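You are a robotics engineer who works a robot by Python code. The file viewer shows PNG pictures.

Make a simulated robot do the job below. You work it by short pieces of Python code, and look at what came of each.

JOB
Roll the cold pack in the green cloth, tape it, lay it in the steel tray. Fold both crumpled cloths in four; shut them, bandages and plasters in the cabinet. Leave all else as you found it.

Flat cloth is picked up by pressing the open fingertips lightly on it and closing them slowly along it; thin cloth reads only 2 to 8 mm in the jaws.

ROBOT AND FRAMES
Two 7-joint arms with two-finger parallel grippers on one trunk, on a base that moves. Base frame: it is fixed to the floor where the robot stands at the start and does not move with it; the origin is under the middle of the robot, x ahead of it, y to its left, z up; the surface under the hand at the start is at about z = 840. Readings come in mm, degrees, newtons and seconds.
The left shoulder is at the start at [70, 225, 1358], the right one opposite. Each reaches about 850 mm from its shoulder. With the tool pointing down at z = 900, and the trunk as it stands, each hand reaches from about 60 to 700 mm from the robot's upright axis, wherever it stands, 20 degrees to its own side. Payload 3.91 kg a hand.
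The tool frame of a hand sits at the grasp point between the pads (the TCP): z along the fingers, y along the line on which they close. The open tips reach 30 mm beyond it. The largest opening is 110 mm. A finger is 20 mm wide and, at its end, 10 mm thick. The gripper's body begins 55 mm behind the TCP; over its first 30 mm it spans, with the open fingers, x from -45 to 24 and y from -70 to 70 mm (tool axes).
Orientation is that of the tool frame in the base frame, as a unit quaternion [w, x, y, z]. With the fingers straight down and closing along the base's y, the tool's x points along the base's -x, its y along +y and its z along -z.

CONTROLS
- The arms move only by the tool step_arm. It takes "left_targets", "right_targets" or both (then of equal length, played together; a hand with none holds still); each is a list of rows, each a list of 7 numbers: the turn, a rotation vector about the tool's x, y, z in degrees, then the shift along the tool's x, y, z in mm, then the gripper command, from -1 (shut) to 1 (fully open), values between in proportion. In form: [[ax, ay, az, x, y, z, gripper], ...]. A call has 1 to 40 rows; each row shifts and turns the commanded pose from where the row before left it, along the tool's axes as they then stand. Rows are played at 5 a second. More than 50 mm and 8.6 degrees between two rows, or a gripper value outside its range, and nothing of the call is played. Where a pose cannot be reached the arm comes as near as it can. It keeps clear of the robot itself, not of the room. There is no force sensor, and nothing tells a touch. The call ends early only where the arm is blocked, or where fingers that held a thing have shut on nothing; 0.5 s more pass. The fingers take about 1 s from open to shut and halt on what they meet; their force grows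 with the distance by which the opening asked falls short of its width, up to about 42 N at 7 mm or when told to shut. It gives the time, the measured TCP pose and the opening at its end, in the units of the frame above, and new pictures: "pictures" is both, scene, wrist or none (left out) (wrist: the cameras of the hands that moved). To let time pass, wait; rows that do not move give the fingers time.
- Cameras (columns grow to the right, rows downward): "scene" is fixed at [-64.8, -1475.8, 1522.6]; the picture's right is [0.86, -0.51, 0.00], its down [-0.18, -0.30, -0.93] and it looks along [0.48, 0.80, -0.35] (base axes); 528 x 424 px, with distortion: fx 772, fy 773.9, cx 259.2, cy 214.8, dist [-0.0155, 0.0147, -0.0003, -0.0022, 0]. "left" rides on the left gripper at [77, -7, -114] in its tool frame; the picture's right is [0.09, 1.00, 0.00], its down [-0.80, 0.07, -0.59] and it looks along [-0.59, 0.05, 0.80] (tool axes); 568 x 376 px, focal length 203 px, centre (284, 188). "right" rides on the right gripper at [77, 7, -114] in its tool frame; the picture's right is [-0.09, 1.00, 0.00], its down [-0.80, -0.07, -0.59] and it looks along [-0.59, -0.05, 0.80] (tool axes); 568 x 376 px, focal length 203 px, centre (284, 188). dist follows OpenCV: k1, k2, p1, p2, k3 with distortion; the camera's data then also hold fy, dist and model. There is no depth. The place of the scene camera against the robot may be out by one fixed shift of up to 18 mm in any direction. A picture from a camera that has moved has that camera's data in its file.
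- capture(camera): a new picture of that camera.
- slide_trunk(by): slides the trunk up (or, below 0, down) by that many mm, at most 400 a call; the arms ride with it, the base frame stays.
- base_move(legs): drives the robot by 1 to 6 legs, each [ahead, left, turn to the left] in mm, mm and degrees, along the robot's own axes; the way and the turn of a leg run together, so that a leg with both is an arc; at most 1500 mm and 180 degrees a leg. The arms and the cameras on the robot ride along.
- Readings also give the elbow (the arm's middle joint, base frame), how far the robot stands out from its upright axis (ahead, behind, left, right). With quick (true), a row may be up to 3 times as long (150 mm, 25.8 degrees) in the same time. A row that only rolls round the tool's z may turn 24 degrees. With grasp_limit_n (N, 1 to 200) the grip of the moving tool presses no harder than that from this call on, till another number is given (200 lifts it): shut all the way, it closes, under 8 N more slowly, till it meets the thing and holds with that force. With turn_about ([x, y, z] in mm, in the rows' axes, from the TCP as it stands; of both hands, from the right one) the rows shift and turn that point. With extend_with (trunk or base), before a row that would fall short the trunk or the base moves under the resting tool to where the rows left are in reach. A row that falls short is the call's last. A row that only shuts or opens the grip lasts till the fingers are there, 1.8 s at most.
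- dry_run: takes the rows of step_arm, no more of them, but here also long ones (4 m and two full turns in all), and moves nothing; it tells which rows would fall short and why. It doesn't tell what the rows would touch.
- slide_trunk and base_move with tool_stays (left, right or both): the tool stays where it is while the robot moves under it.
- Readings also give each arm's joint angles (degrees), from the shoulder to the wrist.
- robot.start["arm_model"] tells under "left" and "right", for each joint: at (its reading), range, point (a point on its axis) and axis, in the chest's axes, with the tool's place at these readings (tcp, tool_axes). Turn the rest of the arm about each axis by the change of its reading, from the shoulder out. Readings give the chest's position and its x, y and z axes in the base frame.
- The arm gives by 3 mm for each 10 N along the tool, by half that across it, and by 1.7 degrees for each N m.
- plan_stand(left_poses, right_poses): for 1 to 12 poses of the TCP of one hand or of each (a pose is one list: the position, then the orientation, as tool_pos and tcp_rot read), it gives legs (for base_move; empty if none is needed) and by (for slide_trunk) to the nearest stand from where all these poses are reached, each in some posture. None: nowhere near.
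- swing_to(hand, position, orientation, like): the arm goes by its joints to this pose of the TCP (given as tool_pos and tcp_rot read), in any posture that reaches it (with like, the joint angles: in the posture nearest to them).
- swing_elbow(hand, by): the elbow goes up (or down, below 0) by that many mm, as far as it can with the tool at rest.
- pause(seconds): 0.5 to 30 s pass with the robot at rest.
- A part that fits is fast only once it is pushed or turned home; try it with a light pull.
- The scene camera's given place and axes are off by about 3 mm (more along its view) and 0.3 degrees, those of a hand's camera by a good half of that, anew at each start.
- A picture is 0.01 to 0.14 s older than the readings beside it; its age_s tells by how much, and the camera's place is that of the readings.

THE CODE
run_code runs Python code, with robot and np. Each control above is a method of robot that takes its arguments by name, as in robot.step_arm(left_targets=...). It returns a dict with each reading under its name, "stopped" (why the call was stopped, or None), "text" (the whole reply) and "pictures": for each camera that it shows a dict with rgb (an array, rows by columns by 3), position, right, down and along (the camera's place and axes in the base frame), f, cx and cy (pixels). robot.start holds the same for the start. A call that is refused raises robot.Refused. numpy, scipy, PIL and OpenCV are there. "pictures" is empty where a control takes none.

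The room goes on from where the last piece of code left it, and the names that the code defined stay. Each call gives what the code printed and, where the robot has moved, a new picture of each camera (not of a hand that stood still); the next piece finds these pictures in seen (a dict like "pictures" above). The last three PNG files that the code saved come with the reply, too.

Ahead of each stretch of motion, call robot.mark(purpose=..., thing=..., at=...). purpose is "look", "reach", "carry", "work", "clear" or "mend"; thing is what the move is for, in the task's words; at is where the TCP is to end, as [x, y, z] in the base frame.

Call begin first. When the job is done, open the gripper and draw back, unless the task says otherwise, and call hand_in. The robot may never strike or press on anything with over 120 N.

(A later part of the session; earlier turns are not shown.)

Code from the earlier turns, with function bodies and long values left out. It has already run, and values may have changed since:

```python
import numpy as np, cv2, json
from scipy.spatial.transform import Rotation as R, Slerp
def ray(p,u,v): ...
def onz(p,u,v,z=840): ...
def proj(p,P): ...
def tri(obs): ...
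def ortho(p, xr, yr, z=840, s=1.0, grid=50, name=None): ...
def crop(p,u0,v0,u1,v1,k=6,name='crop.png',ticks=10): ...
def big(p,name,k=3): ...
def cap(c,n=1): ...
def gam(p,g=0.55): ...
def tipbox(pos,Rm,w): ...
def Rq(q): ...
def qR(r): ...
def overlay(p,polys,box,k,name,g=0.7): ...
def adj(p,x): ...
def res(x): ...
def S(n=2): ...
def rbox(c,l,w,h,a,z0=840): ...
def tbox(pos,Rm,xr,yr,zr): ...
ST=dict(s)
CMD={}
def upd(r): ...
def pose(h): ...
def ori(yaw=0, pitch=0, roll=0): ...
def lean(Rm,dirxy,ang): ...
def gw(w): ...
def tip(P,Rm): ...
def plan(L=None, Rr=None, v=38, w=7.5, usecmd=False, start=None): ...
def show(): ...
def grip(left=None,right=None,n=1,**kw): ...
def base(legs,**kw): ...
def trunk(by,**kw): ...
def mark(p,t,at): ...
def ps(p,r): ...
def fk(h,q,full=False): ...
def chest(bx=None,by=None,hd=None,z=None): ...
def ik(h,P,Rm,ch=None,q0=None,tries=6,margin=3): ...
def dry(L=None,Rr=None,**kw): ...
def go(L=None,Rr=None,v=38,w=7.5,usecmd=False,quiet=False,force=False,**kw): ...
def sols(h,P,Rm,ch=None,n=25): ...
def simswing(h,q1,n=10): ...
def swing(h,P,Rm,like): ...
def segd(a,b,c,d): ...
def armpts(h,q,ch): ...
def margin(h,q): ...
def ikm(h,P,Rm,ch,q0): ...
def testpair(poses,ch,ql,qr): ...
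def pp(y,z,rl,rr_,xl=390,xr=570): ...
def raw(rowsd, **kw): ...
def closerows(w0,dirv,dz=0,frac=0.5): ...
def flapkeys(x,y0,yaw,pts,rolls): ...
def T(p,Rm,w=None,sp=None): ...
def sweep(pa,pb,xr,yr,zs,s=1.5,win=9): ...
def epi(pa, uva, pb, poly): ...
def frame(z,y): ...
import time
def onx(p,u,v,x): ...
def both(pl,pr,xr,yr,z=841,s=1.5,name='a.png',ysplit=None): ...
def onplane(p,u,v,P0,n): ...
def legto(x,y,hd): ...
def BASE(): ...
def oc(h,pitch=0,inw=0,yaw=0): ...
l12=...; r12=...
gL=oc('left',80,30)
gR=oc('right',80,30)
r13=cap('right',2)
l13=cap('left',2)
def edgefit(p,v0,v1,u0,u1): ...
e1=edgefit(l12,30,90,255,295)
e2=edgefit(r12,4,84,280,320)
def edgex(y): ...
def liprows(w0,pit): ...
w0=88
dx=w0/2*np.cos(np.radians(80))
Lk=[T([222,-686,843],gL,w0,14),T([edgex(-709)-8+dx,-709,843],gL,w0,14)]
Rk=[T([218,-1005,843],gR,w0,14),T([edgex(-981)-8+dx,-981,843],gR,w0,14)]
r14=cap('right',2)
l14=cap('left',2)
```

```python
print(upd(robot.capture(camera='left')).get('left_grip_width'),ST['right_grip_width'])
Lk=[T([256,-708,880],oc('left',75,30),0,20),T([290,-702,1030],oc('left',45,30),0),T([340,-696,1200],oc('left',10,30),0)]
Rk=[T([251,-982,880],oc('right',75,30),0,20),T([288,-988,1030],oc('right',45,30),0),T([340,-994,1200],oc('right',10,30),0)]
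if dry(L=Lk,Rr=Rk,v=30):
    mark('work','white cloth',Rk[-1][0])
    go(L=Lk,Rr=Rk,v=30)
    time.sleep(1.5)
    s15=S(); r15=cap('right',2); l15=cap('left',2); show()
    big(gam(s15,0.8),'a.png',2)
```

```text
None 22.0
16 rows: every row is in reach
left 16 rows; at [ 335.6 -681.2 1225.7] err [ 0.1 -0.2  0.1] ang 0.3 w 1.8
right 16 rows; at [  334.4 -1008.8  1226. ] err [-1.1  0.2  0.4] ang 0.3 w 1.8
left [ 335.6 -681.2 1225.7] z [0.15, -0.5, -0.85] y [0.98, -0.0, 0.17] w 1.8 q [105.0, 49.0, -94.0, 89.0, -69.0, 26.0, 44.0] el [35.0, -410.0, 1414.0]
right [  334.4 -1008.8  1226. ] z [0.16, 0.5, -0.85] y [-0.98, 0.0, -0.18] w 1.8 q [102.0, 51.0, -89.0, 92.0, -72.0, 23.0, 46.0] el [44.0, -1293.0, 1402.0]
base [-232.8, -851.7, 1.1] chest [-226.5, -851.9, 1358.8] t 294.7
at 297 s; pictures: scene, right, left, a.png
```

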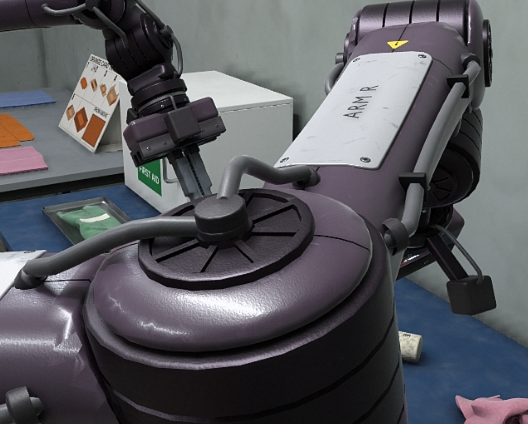

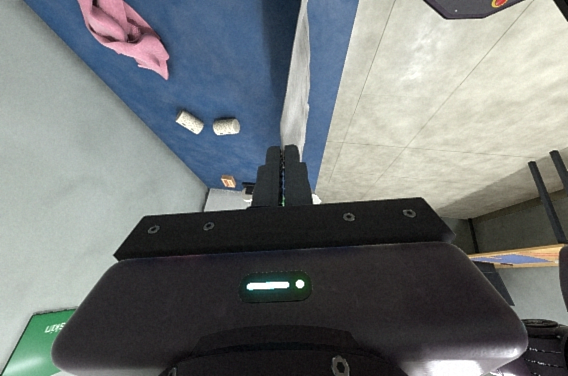

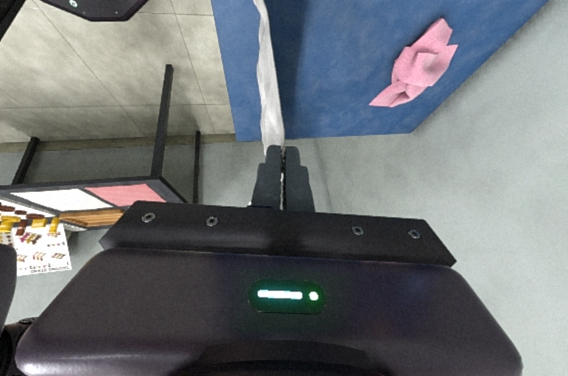

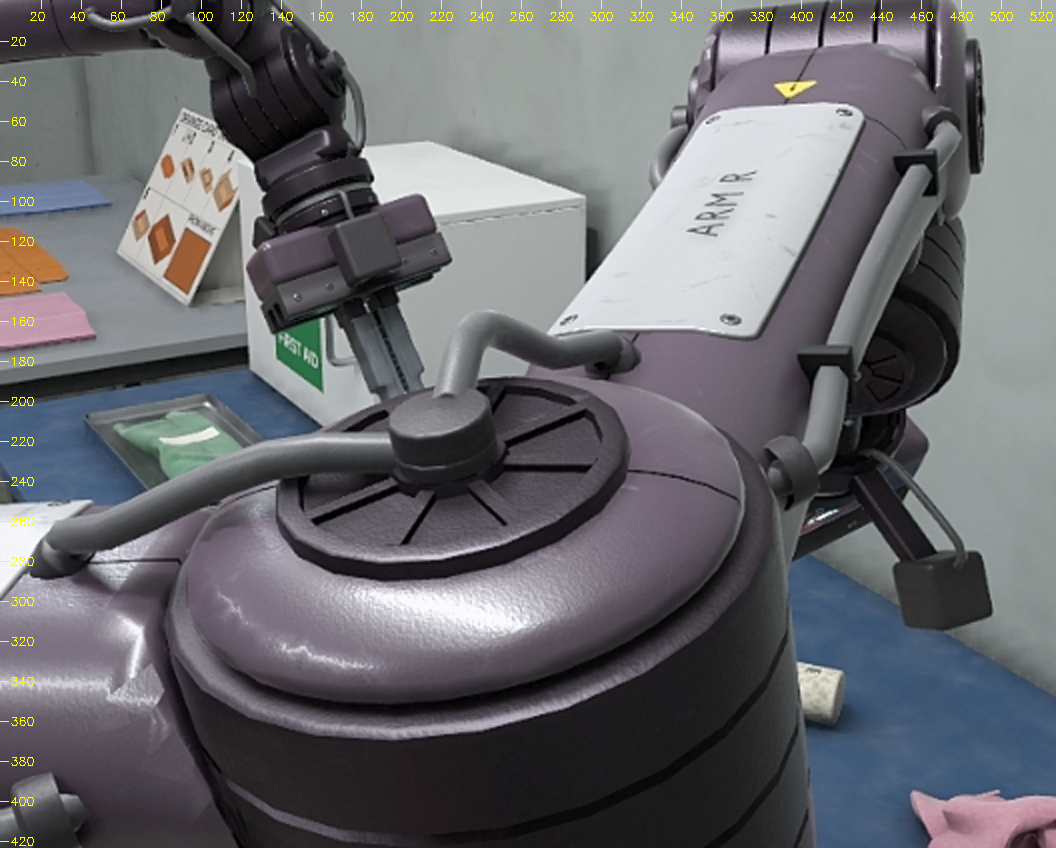

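```python
def rel(P,Rm,bf):
    # world pose wanted after the base stands at bf -> pose to take now
    bx,by,h0=BASE(); Rz=R.from_euler('z',h0-bf[2],degrees=True)
    return Rz.apply(np.array(P,float)-[bf[0],bf[1],0])+[bx,by,0],Rz*Rm
F=(165,-370,-80)
pl,rl=rel([541,-790,1210],oc('left',15,18,-91),F); pr,rr=rel([243,-784,1210],oc('right',15,18,-91),F)
print(pl,pr)
qL=ST['left_joint angles']; qR_=ST['right_joint angles']
for y,z,pit in((-790,1210,15),(-920,1060,25),(-1005,965,28),(-880,930,35),(-799,858,42)):
    o=[]
    for h,x in(('left',541),('right',243)):
        Rm=oc(h,pit,18,-91); e,q=ikm(h,tip([x,y,z],Rm),Rm,chest(*F,1358),qL if h=='left' else qR_); o.append((round(float(e),1),q.round().astype(int).tolist()))
        if h=='left': qL=q
        else: qR_=q
    print(y,z,o)
dry(L=[T(pl,rl,0)],Rr=[T(pr,rr,0)],v=30)
```

```text
[ 240.3 -545.2 1210. ] [ 188.3 -838.7 1210. ]
-790 1210 [(0.0, [143, 70, -130, 106, -74, 30, 25]), (0.0, [125, 29, -101, 122, -65, 10, 106])]
-920 1060 [(0.0, [109, 57, -127, 88, -39, 19, 23]), (0.0, [104, 26, -115, 103, -49, -15, 82])]
-1005 965 [(0.0, [89, 39, -124, 59, -25, 25, 22]), (0.0, [91, 19, -120, 80, -34, -14, 67])]
-880 930 [(0.0, [88, 63, -127, 91, -13, 7, 13]), (0.0, [87, 21, -125, 102, -30, -42, 73])]
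-799 858 [(0.0, [69, 69, -127, 94, 9, 3, 1]), (0.0, [67, 21, -129, 102, 0, -64, 44])]
9 rows: every row is in reach
at 297 s; pictures: scene
```

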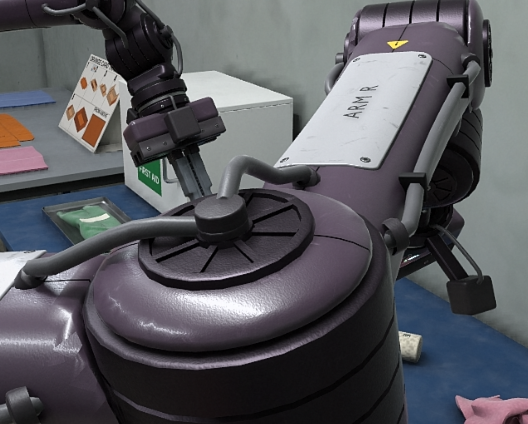

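```python
mark('carry','white cloth',[243,-784,1238])
go(L=[T(pl,rl,0)],Rr=[T(pr,rr,0)],v=30)
lg=legto(*F); print(lg); base([lg]); CMD['left']=pose('left'); CMD['right']=pose('right')
time.sleep(1.5)
s15=S(); r15=cap('right',2); l15=cap('left',2)
big(gam(s15,0.8),'a.png',2)
def tipof(h): p,q=pose(h); return p+q.apply([0,0,30])
print(tipof('left'),tipof('right'))
```

```text
left 9 rows; at [ 232.6 -535.9 1237.8] err [-2.  -1.1  0.2] ang 0.4 w 1.8
right 9 rows; at [ 178.1 -846.2 1238.1] err [-1.3  0.4  0.5] ang 0.5 w 1.8
[1.1959196762042472, 680.092184569069, -81.1]
None
left [ 542.5 -777.6 1237.7] z [-0.3, -0.25, -0.92] y [0.02, -0.97, 0.26] w 1.8 q [129.0, 73.0, -111.0, 107.0, -81.0, 26.0, 25.0] el [671.9, -429.0, 1418.0]
right [ 227.7 -781.7 1237.8] z [0.31, -0.24, -0.92] y [-0.02, 0.97, -0.26] w 1.8 q [120.0, 30.0, -94.0, 123.0, -72.0, 8.0, 106.0] el [-144.0, -752.0, 1490.0]
base [144.4, -384.9, -77.9] chest [148.9, -383.8, 1357.6] t 303.8
[ 533.4 -785.1 1210.1] [ 237.  -788.9 1210.2]
at 305 s; pictures: scene, right, left, a.png
```

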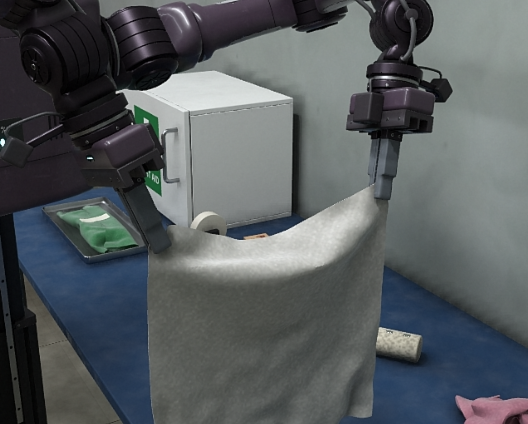

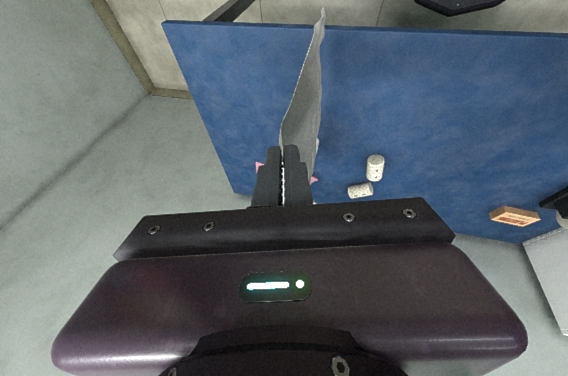

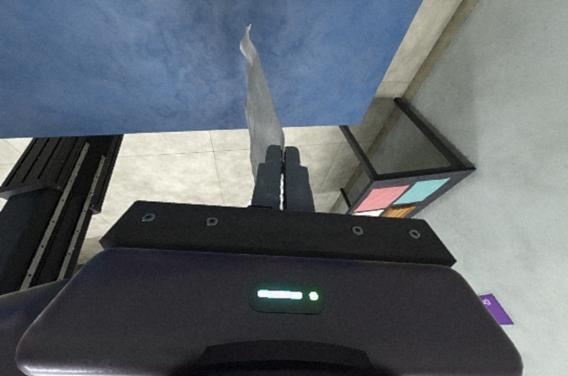

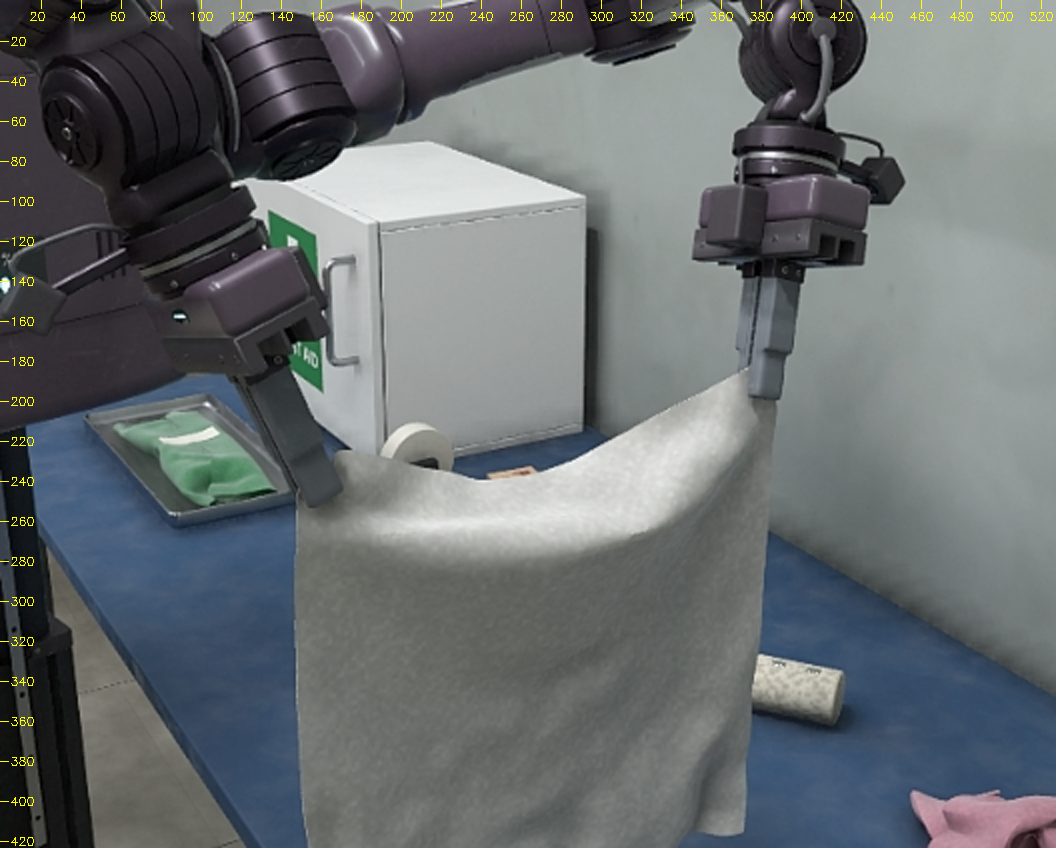

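```python
def ony(p,u,v,y): return onplane(p,u,v,[0,y,0],[0,1,0])
for uv in [(148,250),(148,330),(152,420),(387,201),(380,300),(372,416),(168,225),(374,183),(245,239)]: print(uv,ony(s15,*uv,-780))
print(tri([(s15,372,416),(l15,250,25)]))
for z in (890,905): print(onz(r15,324,8,z),onz(l15,250,25,z))
crop(gam(s15,0.8),300,340,400,424,8,'a.png'); crop(l15,215,10,300,160,6,'b.png'); crop(r15,270,0,350,160,6,'c.png')
```

```text
(148, 250) [ 225.7 -780.  1206.1]
(148, 330) [ 220.  -780.  1112.4]
(152, 420) [ 218.  -780.   996.1]
(387, 201) [ 551.2 -780.  1198.8]
(380, 300) [ 548.9 -780.  1060.2]
(372, 416) [ 546.7 -780.   878.7]
(168, 225) [ 250.  -780.  1229.3]
(374, 183) [ 528.5 -780.  1226.7]
(245, 239) [ 343.7 -780.  1192.7]
(array([ 528. , -800.3,  898.2]), [array([-0.7, -0.1]), array([ 0.4, -0.5])])
[ 221.  -796.7  890. ] [ 524.9 -800.7  890. ]
[ 217.4 -795.3  905. ] [ 529.3 -798.8  905. ]
at 305 s; pictures: a.png, b.png, c.png
```

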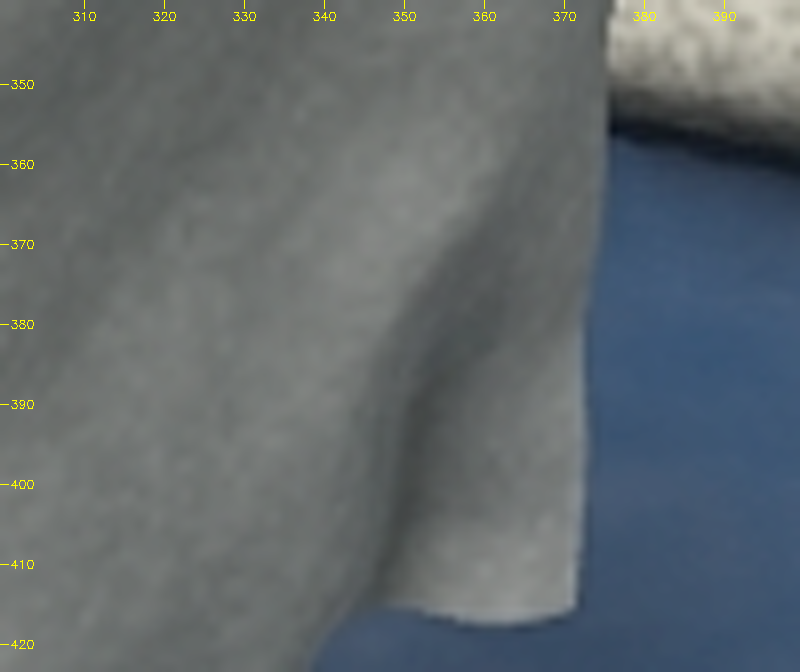

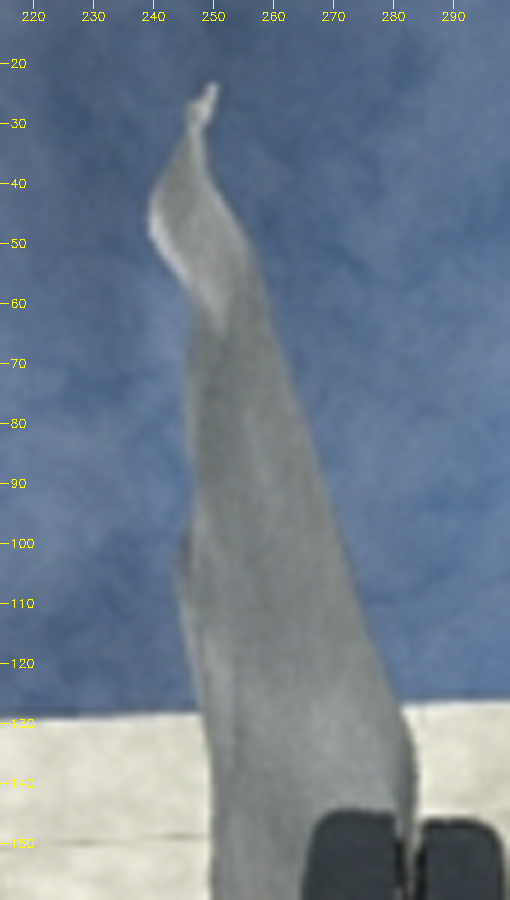

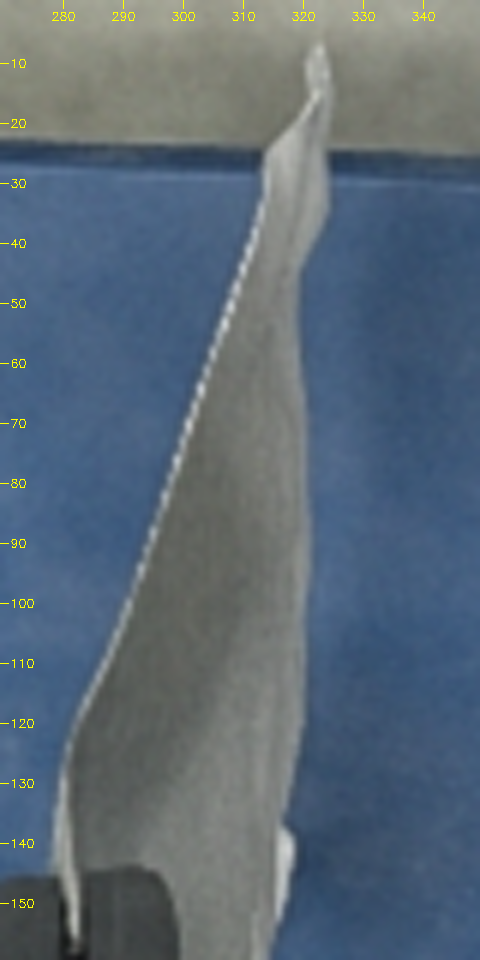

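```python
path=[(-830,1155,15),(-920,1062,20),(-1008,968,22)]
Lk=[T([555+(y+790)*0.019,y-3,z],oc('left',p,20,-91),0) for y,z,p in path]
Rk=[T([247+(y+790)*0.019,y+3,z],oc('right',p,20,-91),0) for y,z,p in path]
if dry(L=Lk,Rr=Rk,v=24):
    mark('work','white cloth',Rk[-1][0])
    go(L=Lk,Rr=Rk,v=24)
    time.sleep(0.7)
    s16=S(); r16=cap('right',2); l16=cap('left',2); show()
    ortho(gam(l16,1.2),(180,620),(-1080,-700),841,2.2,50,'a.png'); ortho(gam(r16,1.2),(180,620),(-1080,-700),841,2.2,50,'b.png')
```

```text
16 rows: every row is in reach
left 16 rows; at [  560.6 -1001.4   994.6] err [-0.7 -0.8  0.5] ang 0.2 w 1.8
right 16 rows; at [ 232.1 -995.5  994.4] err [-0.7 -1.2  0.3] ang 0.1 w 1.8
left [  560.6 -1001.4   994.6] z [-0.35, -0.35, -0.87] y [-0.02, -0.93, 0.37] w 1.8 q [86.0, 32.0, -118.0, 44.0, -38.0, 35.0, 13.0] el [573.0, -629.0, 1332.0]
right [ 232.1 -995.5  994.4] z [0.33, -0.36, -0.87] y [0.02, 0.93, -0.38] w 1.8 q [91.0, 22.0, -117.0, 80.0, -38.0, -9.0, 67.0] el [-95.0, -794.0, 1353.0]
base [143.9, -385.0, -77.9] chest [146.4, -386.7, 1358.5] t 309.2
at 309 s; pictures: scene, right, left, a.png, b.png
```

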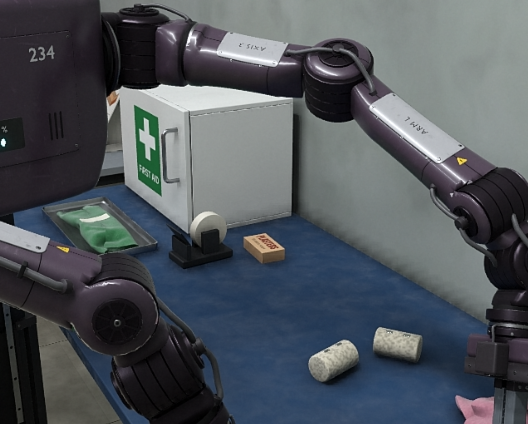

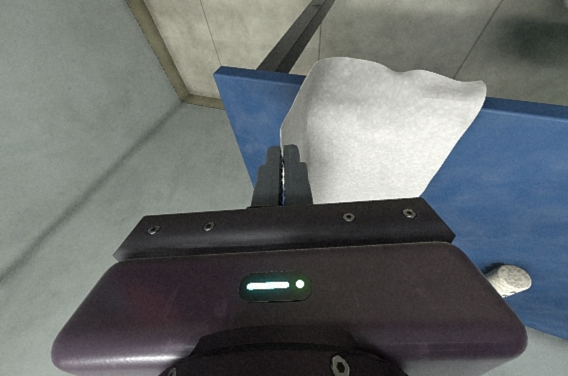

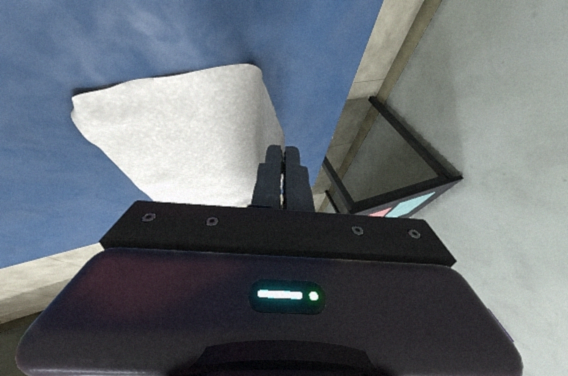

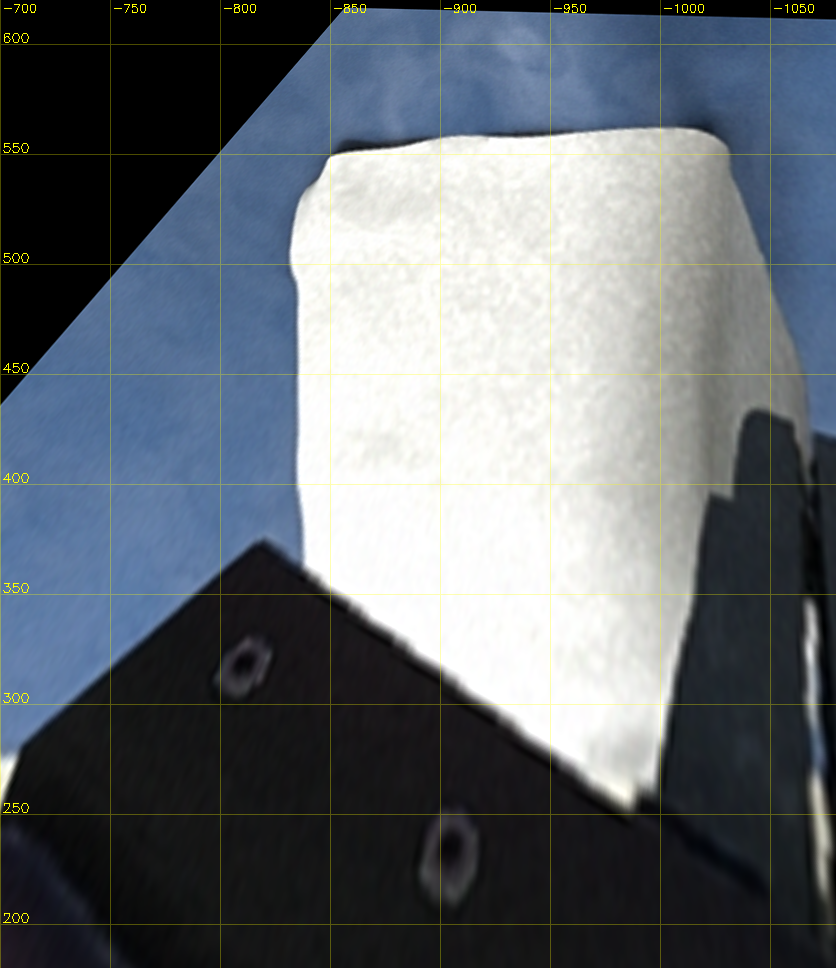

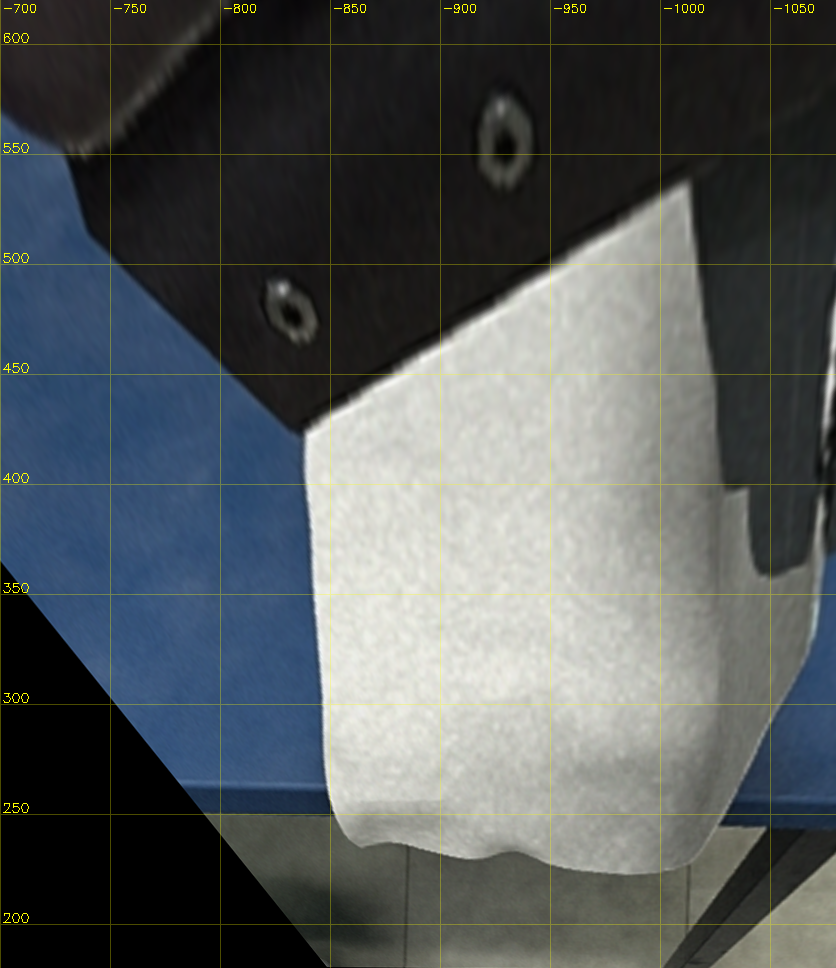

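```python
l16=cap('left',4)
crop(gam(l16,1.5),55,65,135,150,11,'a.png'); crop(gam(r16,1.3),420,55,500,135,11,'b.png')
```

```text
at 309 s; pictures: a.png, b.png
```

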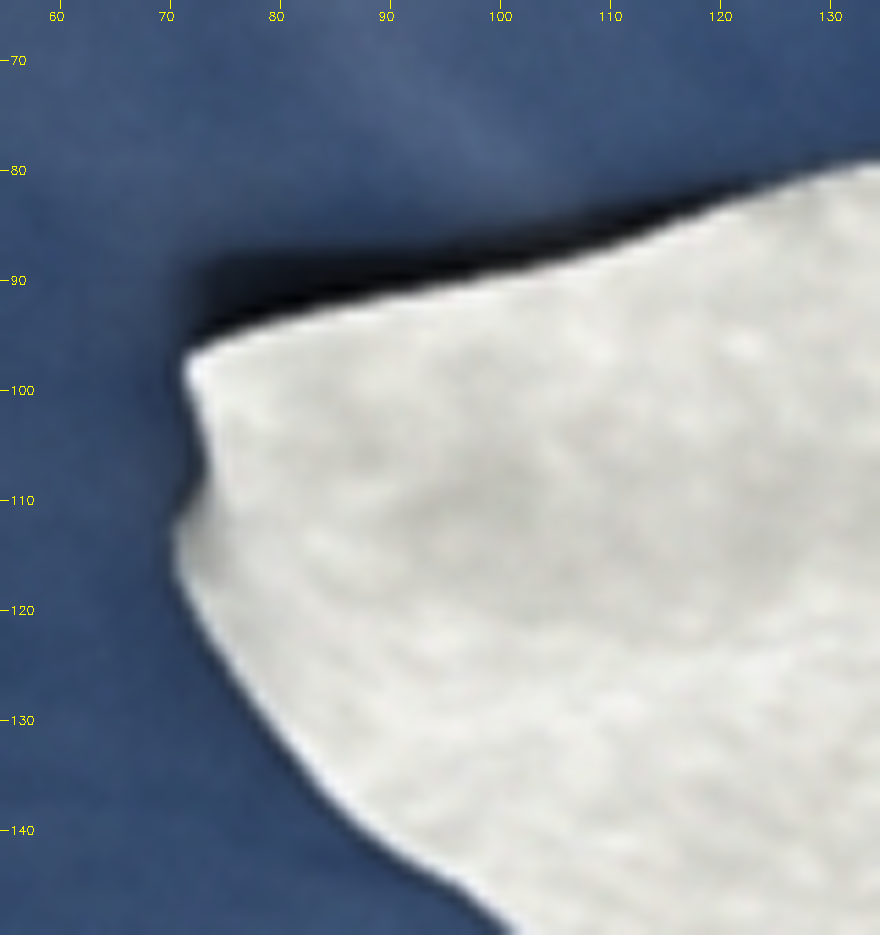

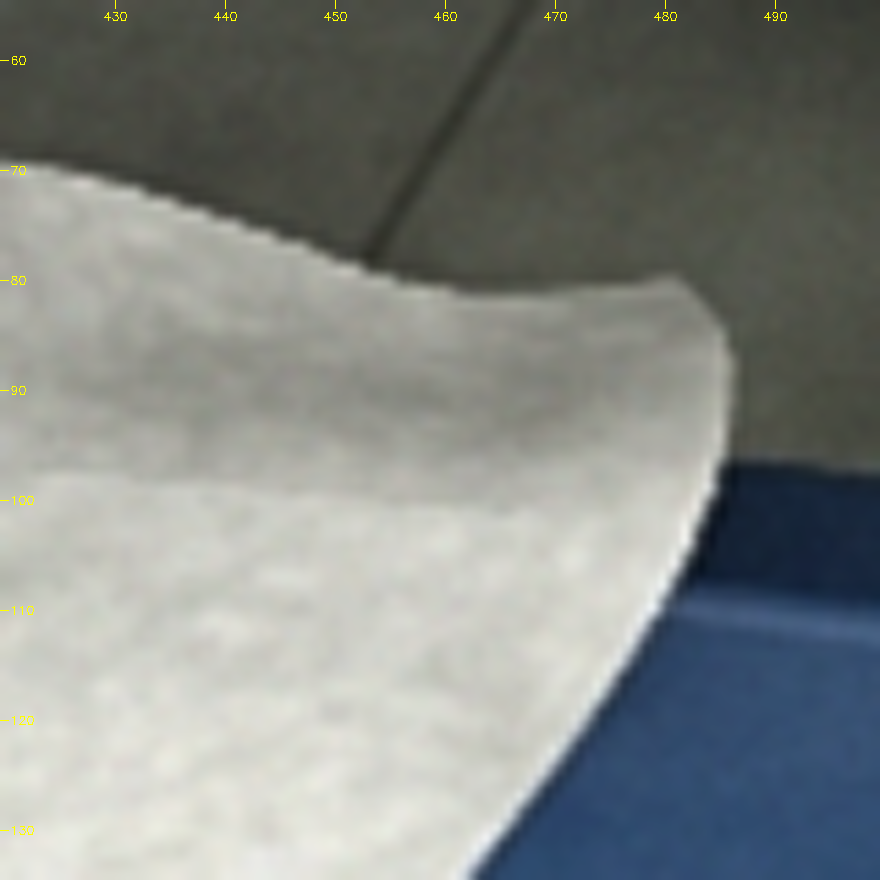

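```python
Lk=[T([548,-950,960],oc('left',30,22,-89),0),T([545,-892,912],oc('left',38,24,-88),0),T([543,-858,860],oc('left',46,24,-87),0,14)]
Rk=[T([240,-956,960],oc('right',30,22,-89),0),T([238,-905,912],oc('right',38,24,-88),0),T([236,-874,858],oc('right',46,24,-87),0,14)]
if dry(L=Lk,Rr=Rk,v=24):
    mark('work','white cloth',Rk[-1][0])
    go(L=Lk,Rr=Rk,v=24)
    time.sleep(0.5)
    r17=cap('right',2); l17=cap('left',2); show()
    crop(gam(l17,1.2),170,50,400,220,5,'a.png'); crop(gam(r17,1.2),170,50,400,220,5,'b.png')
```

```text
12 rows: every row is in reach
left 12 rows; at [ 553.5 -837.5  879.3] err [-0.7  0.2  0.3] ang 0.3 w 1.8
right 12 rows; at [ 222.8 -854.7  877.4] err [0.  0.3 0.4] ang 0.2 w 1.8
left [ 553.5 -837.5  879.3] z [-0.37, -0.67, -0.64] y [0.04, -0.7, 0.72] w 1.8 q [61.0, 63.0, -114.0, 81.0, 8.0, 13.0, 2.0] el [658.0, -475.0, 1276.0]
right [ 222.8 -854.7  877.4] z [0.44, -0.63, -0.63] y [-0.03, 0.69, -0.72] w 1.8 q [64.0, 28.0, -127.0, 96.0, 18.0, -47.0, 24.0] el [-135.0, -757.0, 1230.0]
base [143.9, -385.0, -77.9] chest [146.4, -384.4, 1357.9] t 312.7
at 313 s; pictures: scene, right, left, a.png, b.png
```

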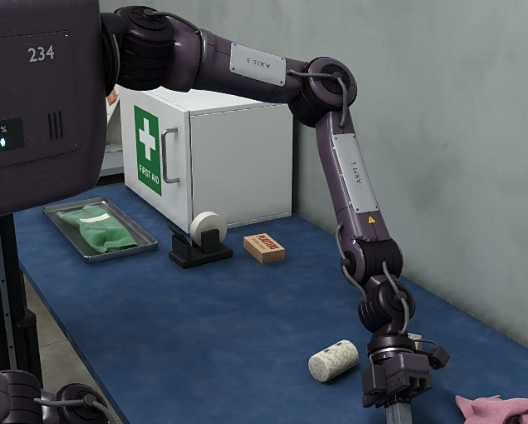

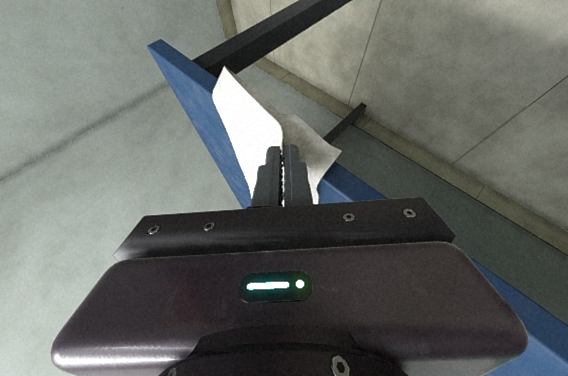

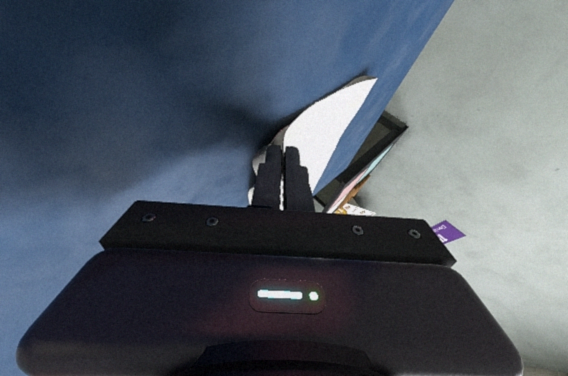

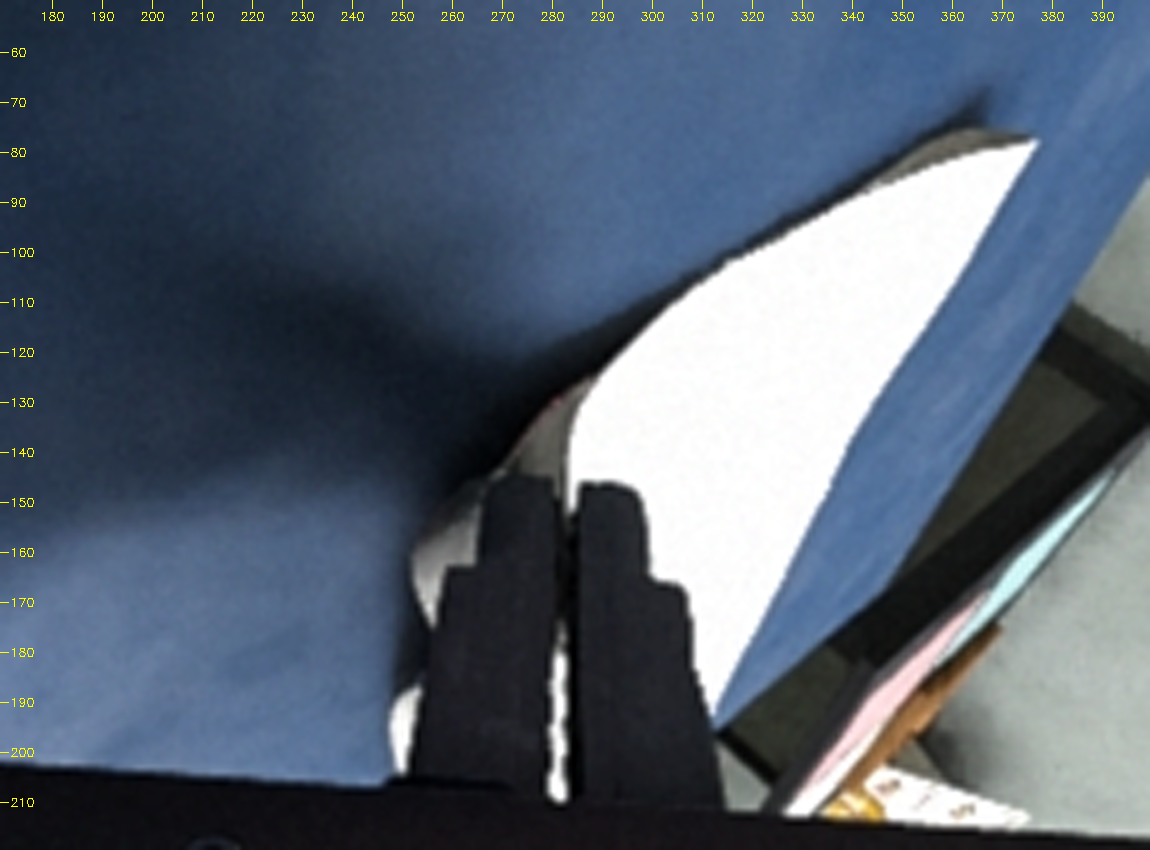

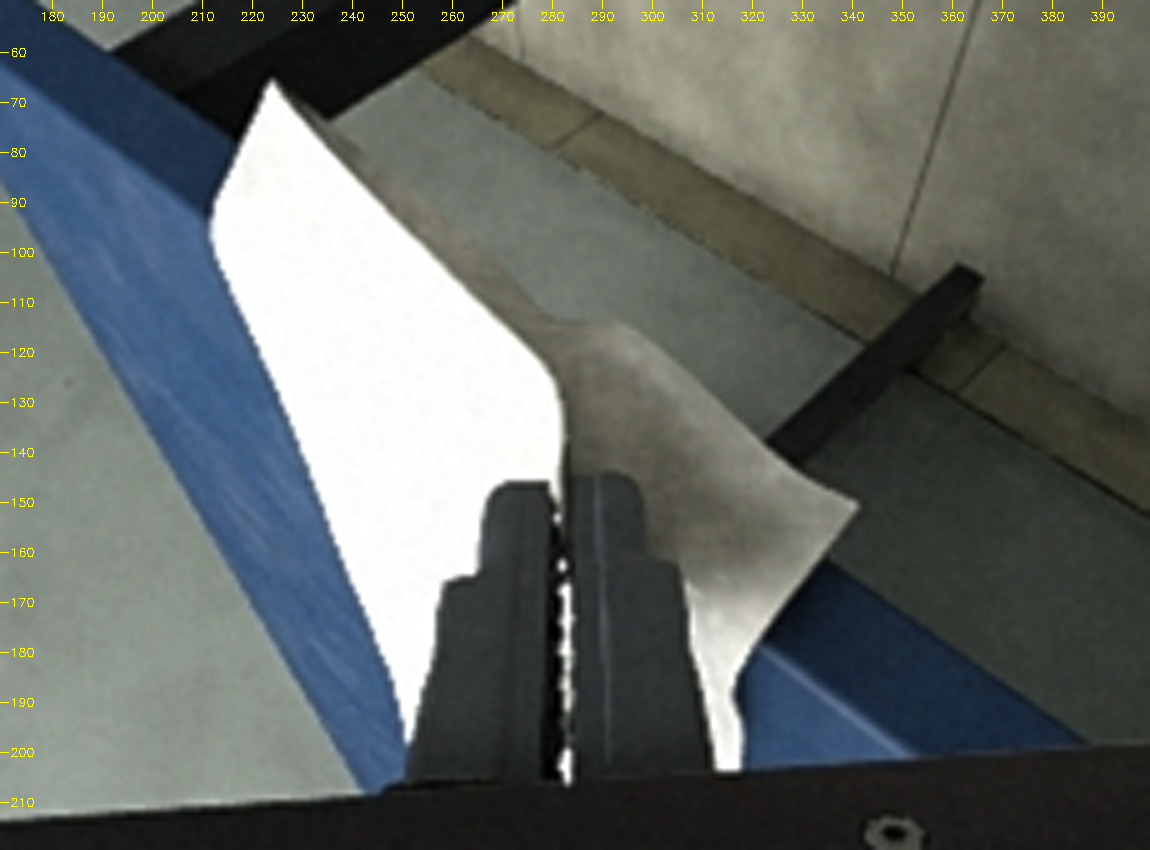

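```python
print(tri([(l16,71.5,97),(l17,252,160)]), tri([(r16,481,80),(r17,341,151)]))
print(onz(r17,318,187,841),onz(r17,318,202,841),onz(l17,248,195,841),onz(l17,362,75,841),onz(l17,320,100,841))
print(onz(l17,377,77,855),onz(r17,212,95,845))
```

```text
(array([ 540.9, -842.9,  838.4]), [array([-1.4,  7.3]), array([-0. , -8.7])]) (array([ 251.5, -850.2,  810.9]), [array([0.6, 1.4]), array([-0.1, -1.7])])
[ 279.7 -848.3  841. ] [ 310.2 -844.3  841. ] [ 482.1 -834.7  841. ] [ 561.2 -983.5  841. ] [ 558.9 -917.7  841. ]
[ 565.2 -986.7  855. ] [ 249.3 -997.1  845. ]
at 313 s; pictures: none, as the robot has not moved
```

```python
a=oc('left',46,24,-87); b_=oc('right',46,24,-87)
Lk=[T([543,-858,861],a,14),T([543,-858,862],a,18),T([562,-832,880],a,20,20),T([490,-850,990],oc('left',12,8,-84),30)]
Rk=[T([236,-874,858],b_,14),T([236,-874,858],b_,18),T([214,-848,874],b_,20,20),T([215,-860,990],oc('right',12,8,-84),30)]
if dry(L=Lk,Rr=Rk,v=30):
    mark('clear','white cloth',Rk[-1][0])
    go(L=Lk,Rr=Rk,v=30)
    time.sleep(0.5)
    r18=cap('right',3); l18=cap('left',3); show()
    ortho(gam(l18,1.5),(180,620),(-1060,-780),843,2.4,50,'a.png'); ortho(gam(r18,1.5),(180,620),(-1060,-780),843,2.4,50,'b.png')
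```

```text
11 rows: every row is in reach
left 11 rows; at [ 494.  -842.5 1019.3] err [0.5 0.9 0.2] ang 0.3 w 29.4
right 11 rows; at [ 209.3 -853.9 1019.3] err [-0.9  0.4  0.2] ang 0.3 w 28.7
left [ 494.  -842.5 1019.3] z [-0.12, -0.22, -0.97] y [0.11, -0.97, 0.21] w 29.4 q [92.0, 56.0, -108.0, 98.0, -59.0, -2.0, 35.0] el [649.0, -534.0, 1358.0]
right [ 209.3 -853.9 1019.3] z [0.16, -0.19, -0.97] y [-0.11, 0.97, -0.21] w 28.7 q [75.0, 27.0, -86.0, 99.0, -78.0, -24.0, 73.0] el [-120.0, -781.0, 1287.0]
base [145.0, -378.7, -78.3] chest [146.1, -385.6, 1358.3] t 315.4
at 315 s; pictures: scene, right, left, a.png, b.png
```

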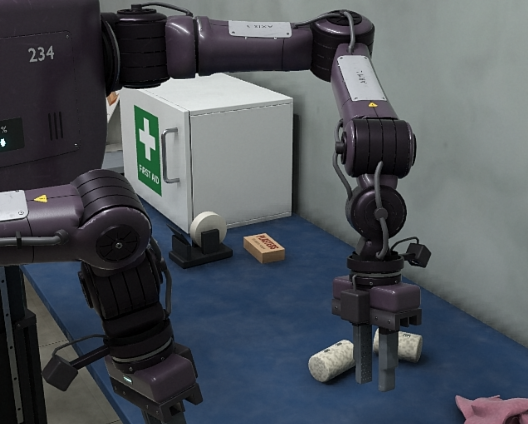

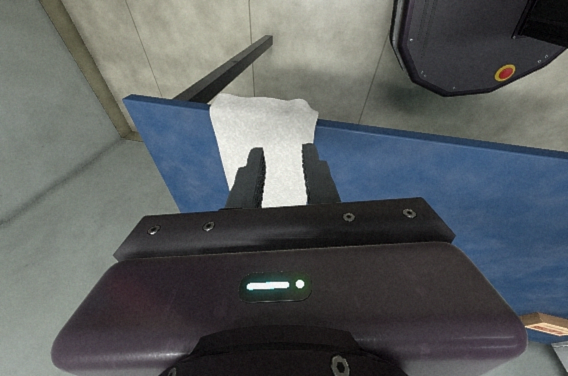

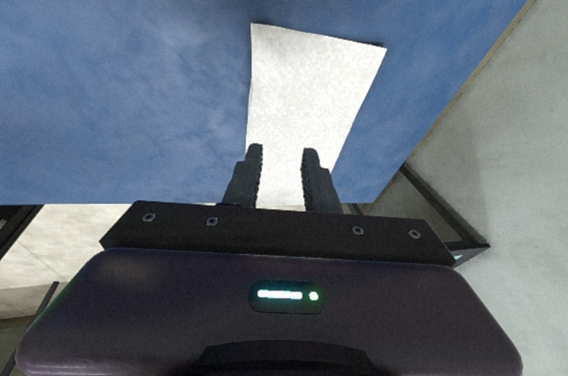

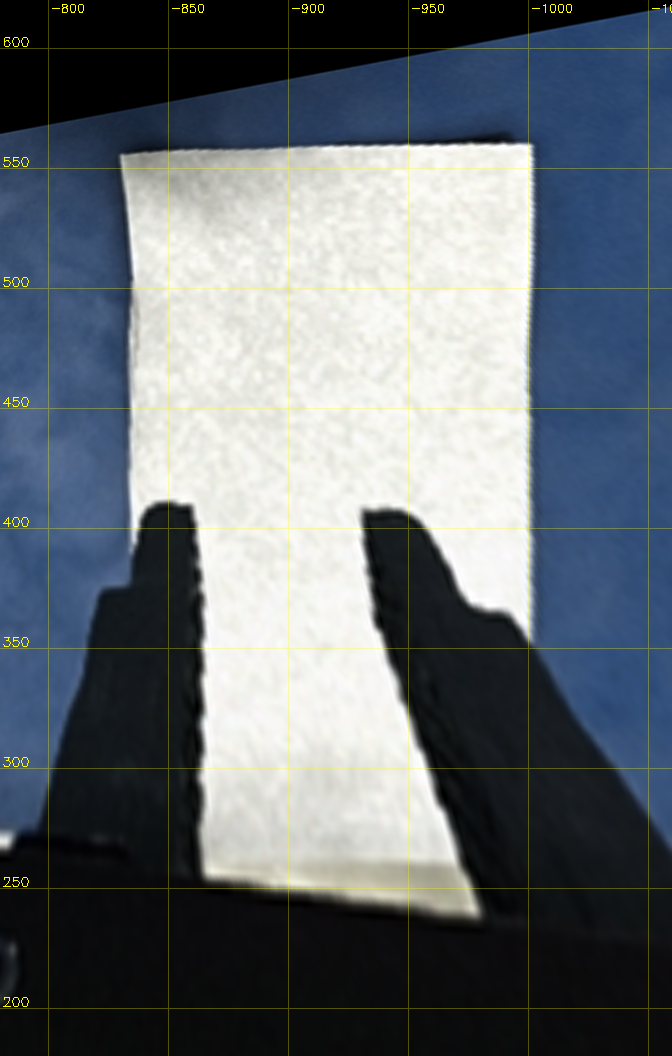

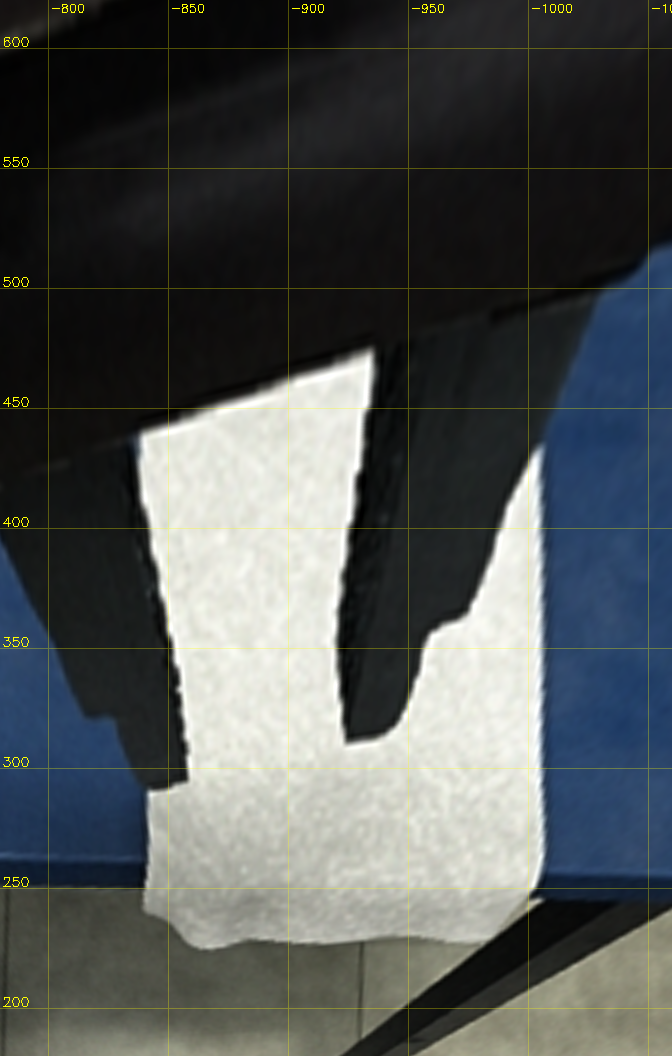

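```python
mark('reach','white cloth',[330,-930,1020])
lg=legto(-165,-890,-1); print(lg); base([lg]); CMD['left']=pose('left'); CMD['right']=pose('right')
gL=oc('left',80,30,-1); gR=oc('right',80,30,-1)
Lk=[T([250,-780,930],oc('left',50,22),50),T([212,-826,846],gL,80)]
Rk=[T([230,-995,925],oc('right',50,22),50),T([208,-1012,846],gR,80)]
dry(L=Lk+[T([262,-856,843],gL,88),T([240,-856,870],oc('left',70,30),0),T([175,-856,985],oc('left',35,30),0),T([260,-856,990],oc('left',10,30),0),T([368,-856,857],oc('left',-10,25),0)],
    Rr=Rk+[T([260,-984,843],gR,88),T([238,-984,870],oc('right',70,30),0),T([173,-984,985],oc('right',35,30),0),T([258,-984,990],oc('right',10,30),0),T([366,-984,857],oc('right',-10,25),0)],v=48,w=8.2)
```

```text
[94.5838408508276, -638.8489349460463, 77.3]
None
left [ 368.9 -636.  1018.9] z [0.2, -0.16, -0.97] y [0.97, -0.1, 0.21] w 29.4 q [92.0, 56.0, -108.0, 98.0, -59.0, -2.0, 35.0] el [99.0, -422.0, 1358.0]
right [ 321.7 -915.9 1019. ] z [0.22, 0.11, -0.97] y [-0.97, 0.1, -0.21] w 28.7 q [75.0, 27.0, -86.0, 99.0, -78.0, -24.0, 73.0] el [182.0, -1225.0, 1287.0]
base [-156.1, -883.2, 0.3] chest [-150.1, -880.9, 1358.2] t 319.4
30 rows: every row is in reach
at 319 s; pictures: scene, right, left
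```

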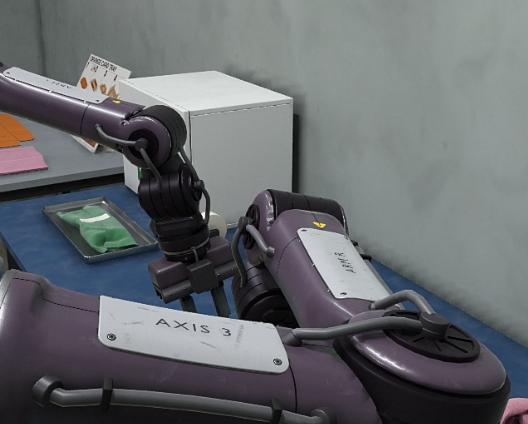

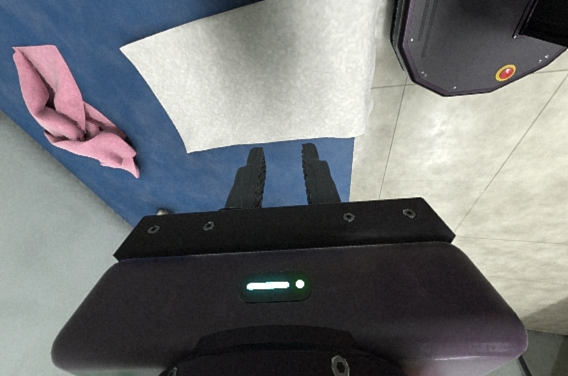

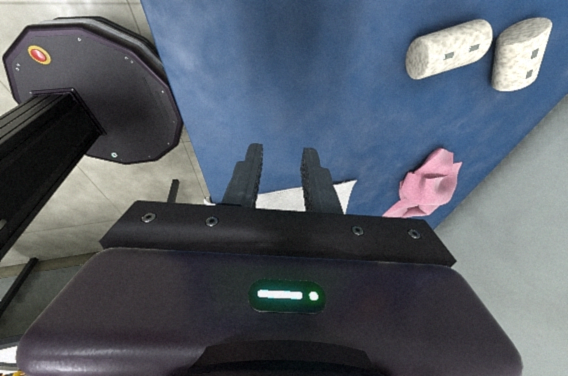

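```python
r19=cap('right',2); l19=cap('left',2)
mark('reach','white cloth',Rk[-1][0])
go(L=Lk,Rr=Rk)
r20=cap('right',2); l20=cap('left',2); show()
crop(gam(l20,1.1),200,80,380,220,6,'a.png'); crop(gam(r20,1.1),200,80,380,220,6,'b.png'); ortho(gam(r19,1.3),(180,620),(-1060,-780),843,2.4,50,'c.png')
```

```text
left 11 rows; at [ 186.  -811.3  850.3] err [-0.7 -0.7 -0.2] ang 0.3 w 80.5
right 11 rows; at [  181.8 -1028.3   850.2] err [-0.4 -1.7 -0.3] ang 0.3 w 79.4
left [ 186.  -811.3  850.3] z [0.84, -0.52, -0.15] y [0.17, -0.01, 0.98] w 80.5 q [21.0, 35.0, -115.0, 81.0, 72.0, -1.0, -36.0] el [-1.0, -503.0, 1116.0]
right [  181.8 -1028.3   850.2] z [0.86, 0.49, -0.15] y [-0.18, 0.0, -0.98] w 79.4 q [20.0, 43.0, -114.0, 82.0, 74.0, 3.0, -32.0] el [-15.0, -1300.0, 1137.0]
base [-156.1, -883.6, 0.3] chest [-153.8, -884.4, 1358.3] t 322.8
at 323 s; pictures: scene, right, left, a.png, b.png, c.png
```

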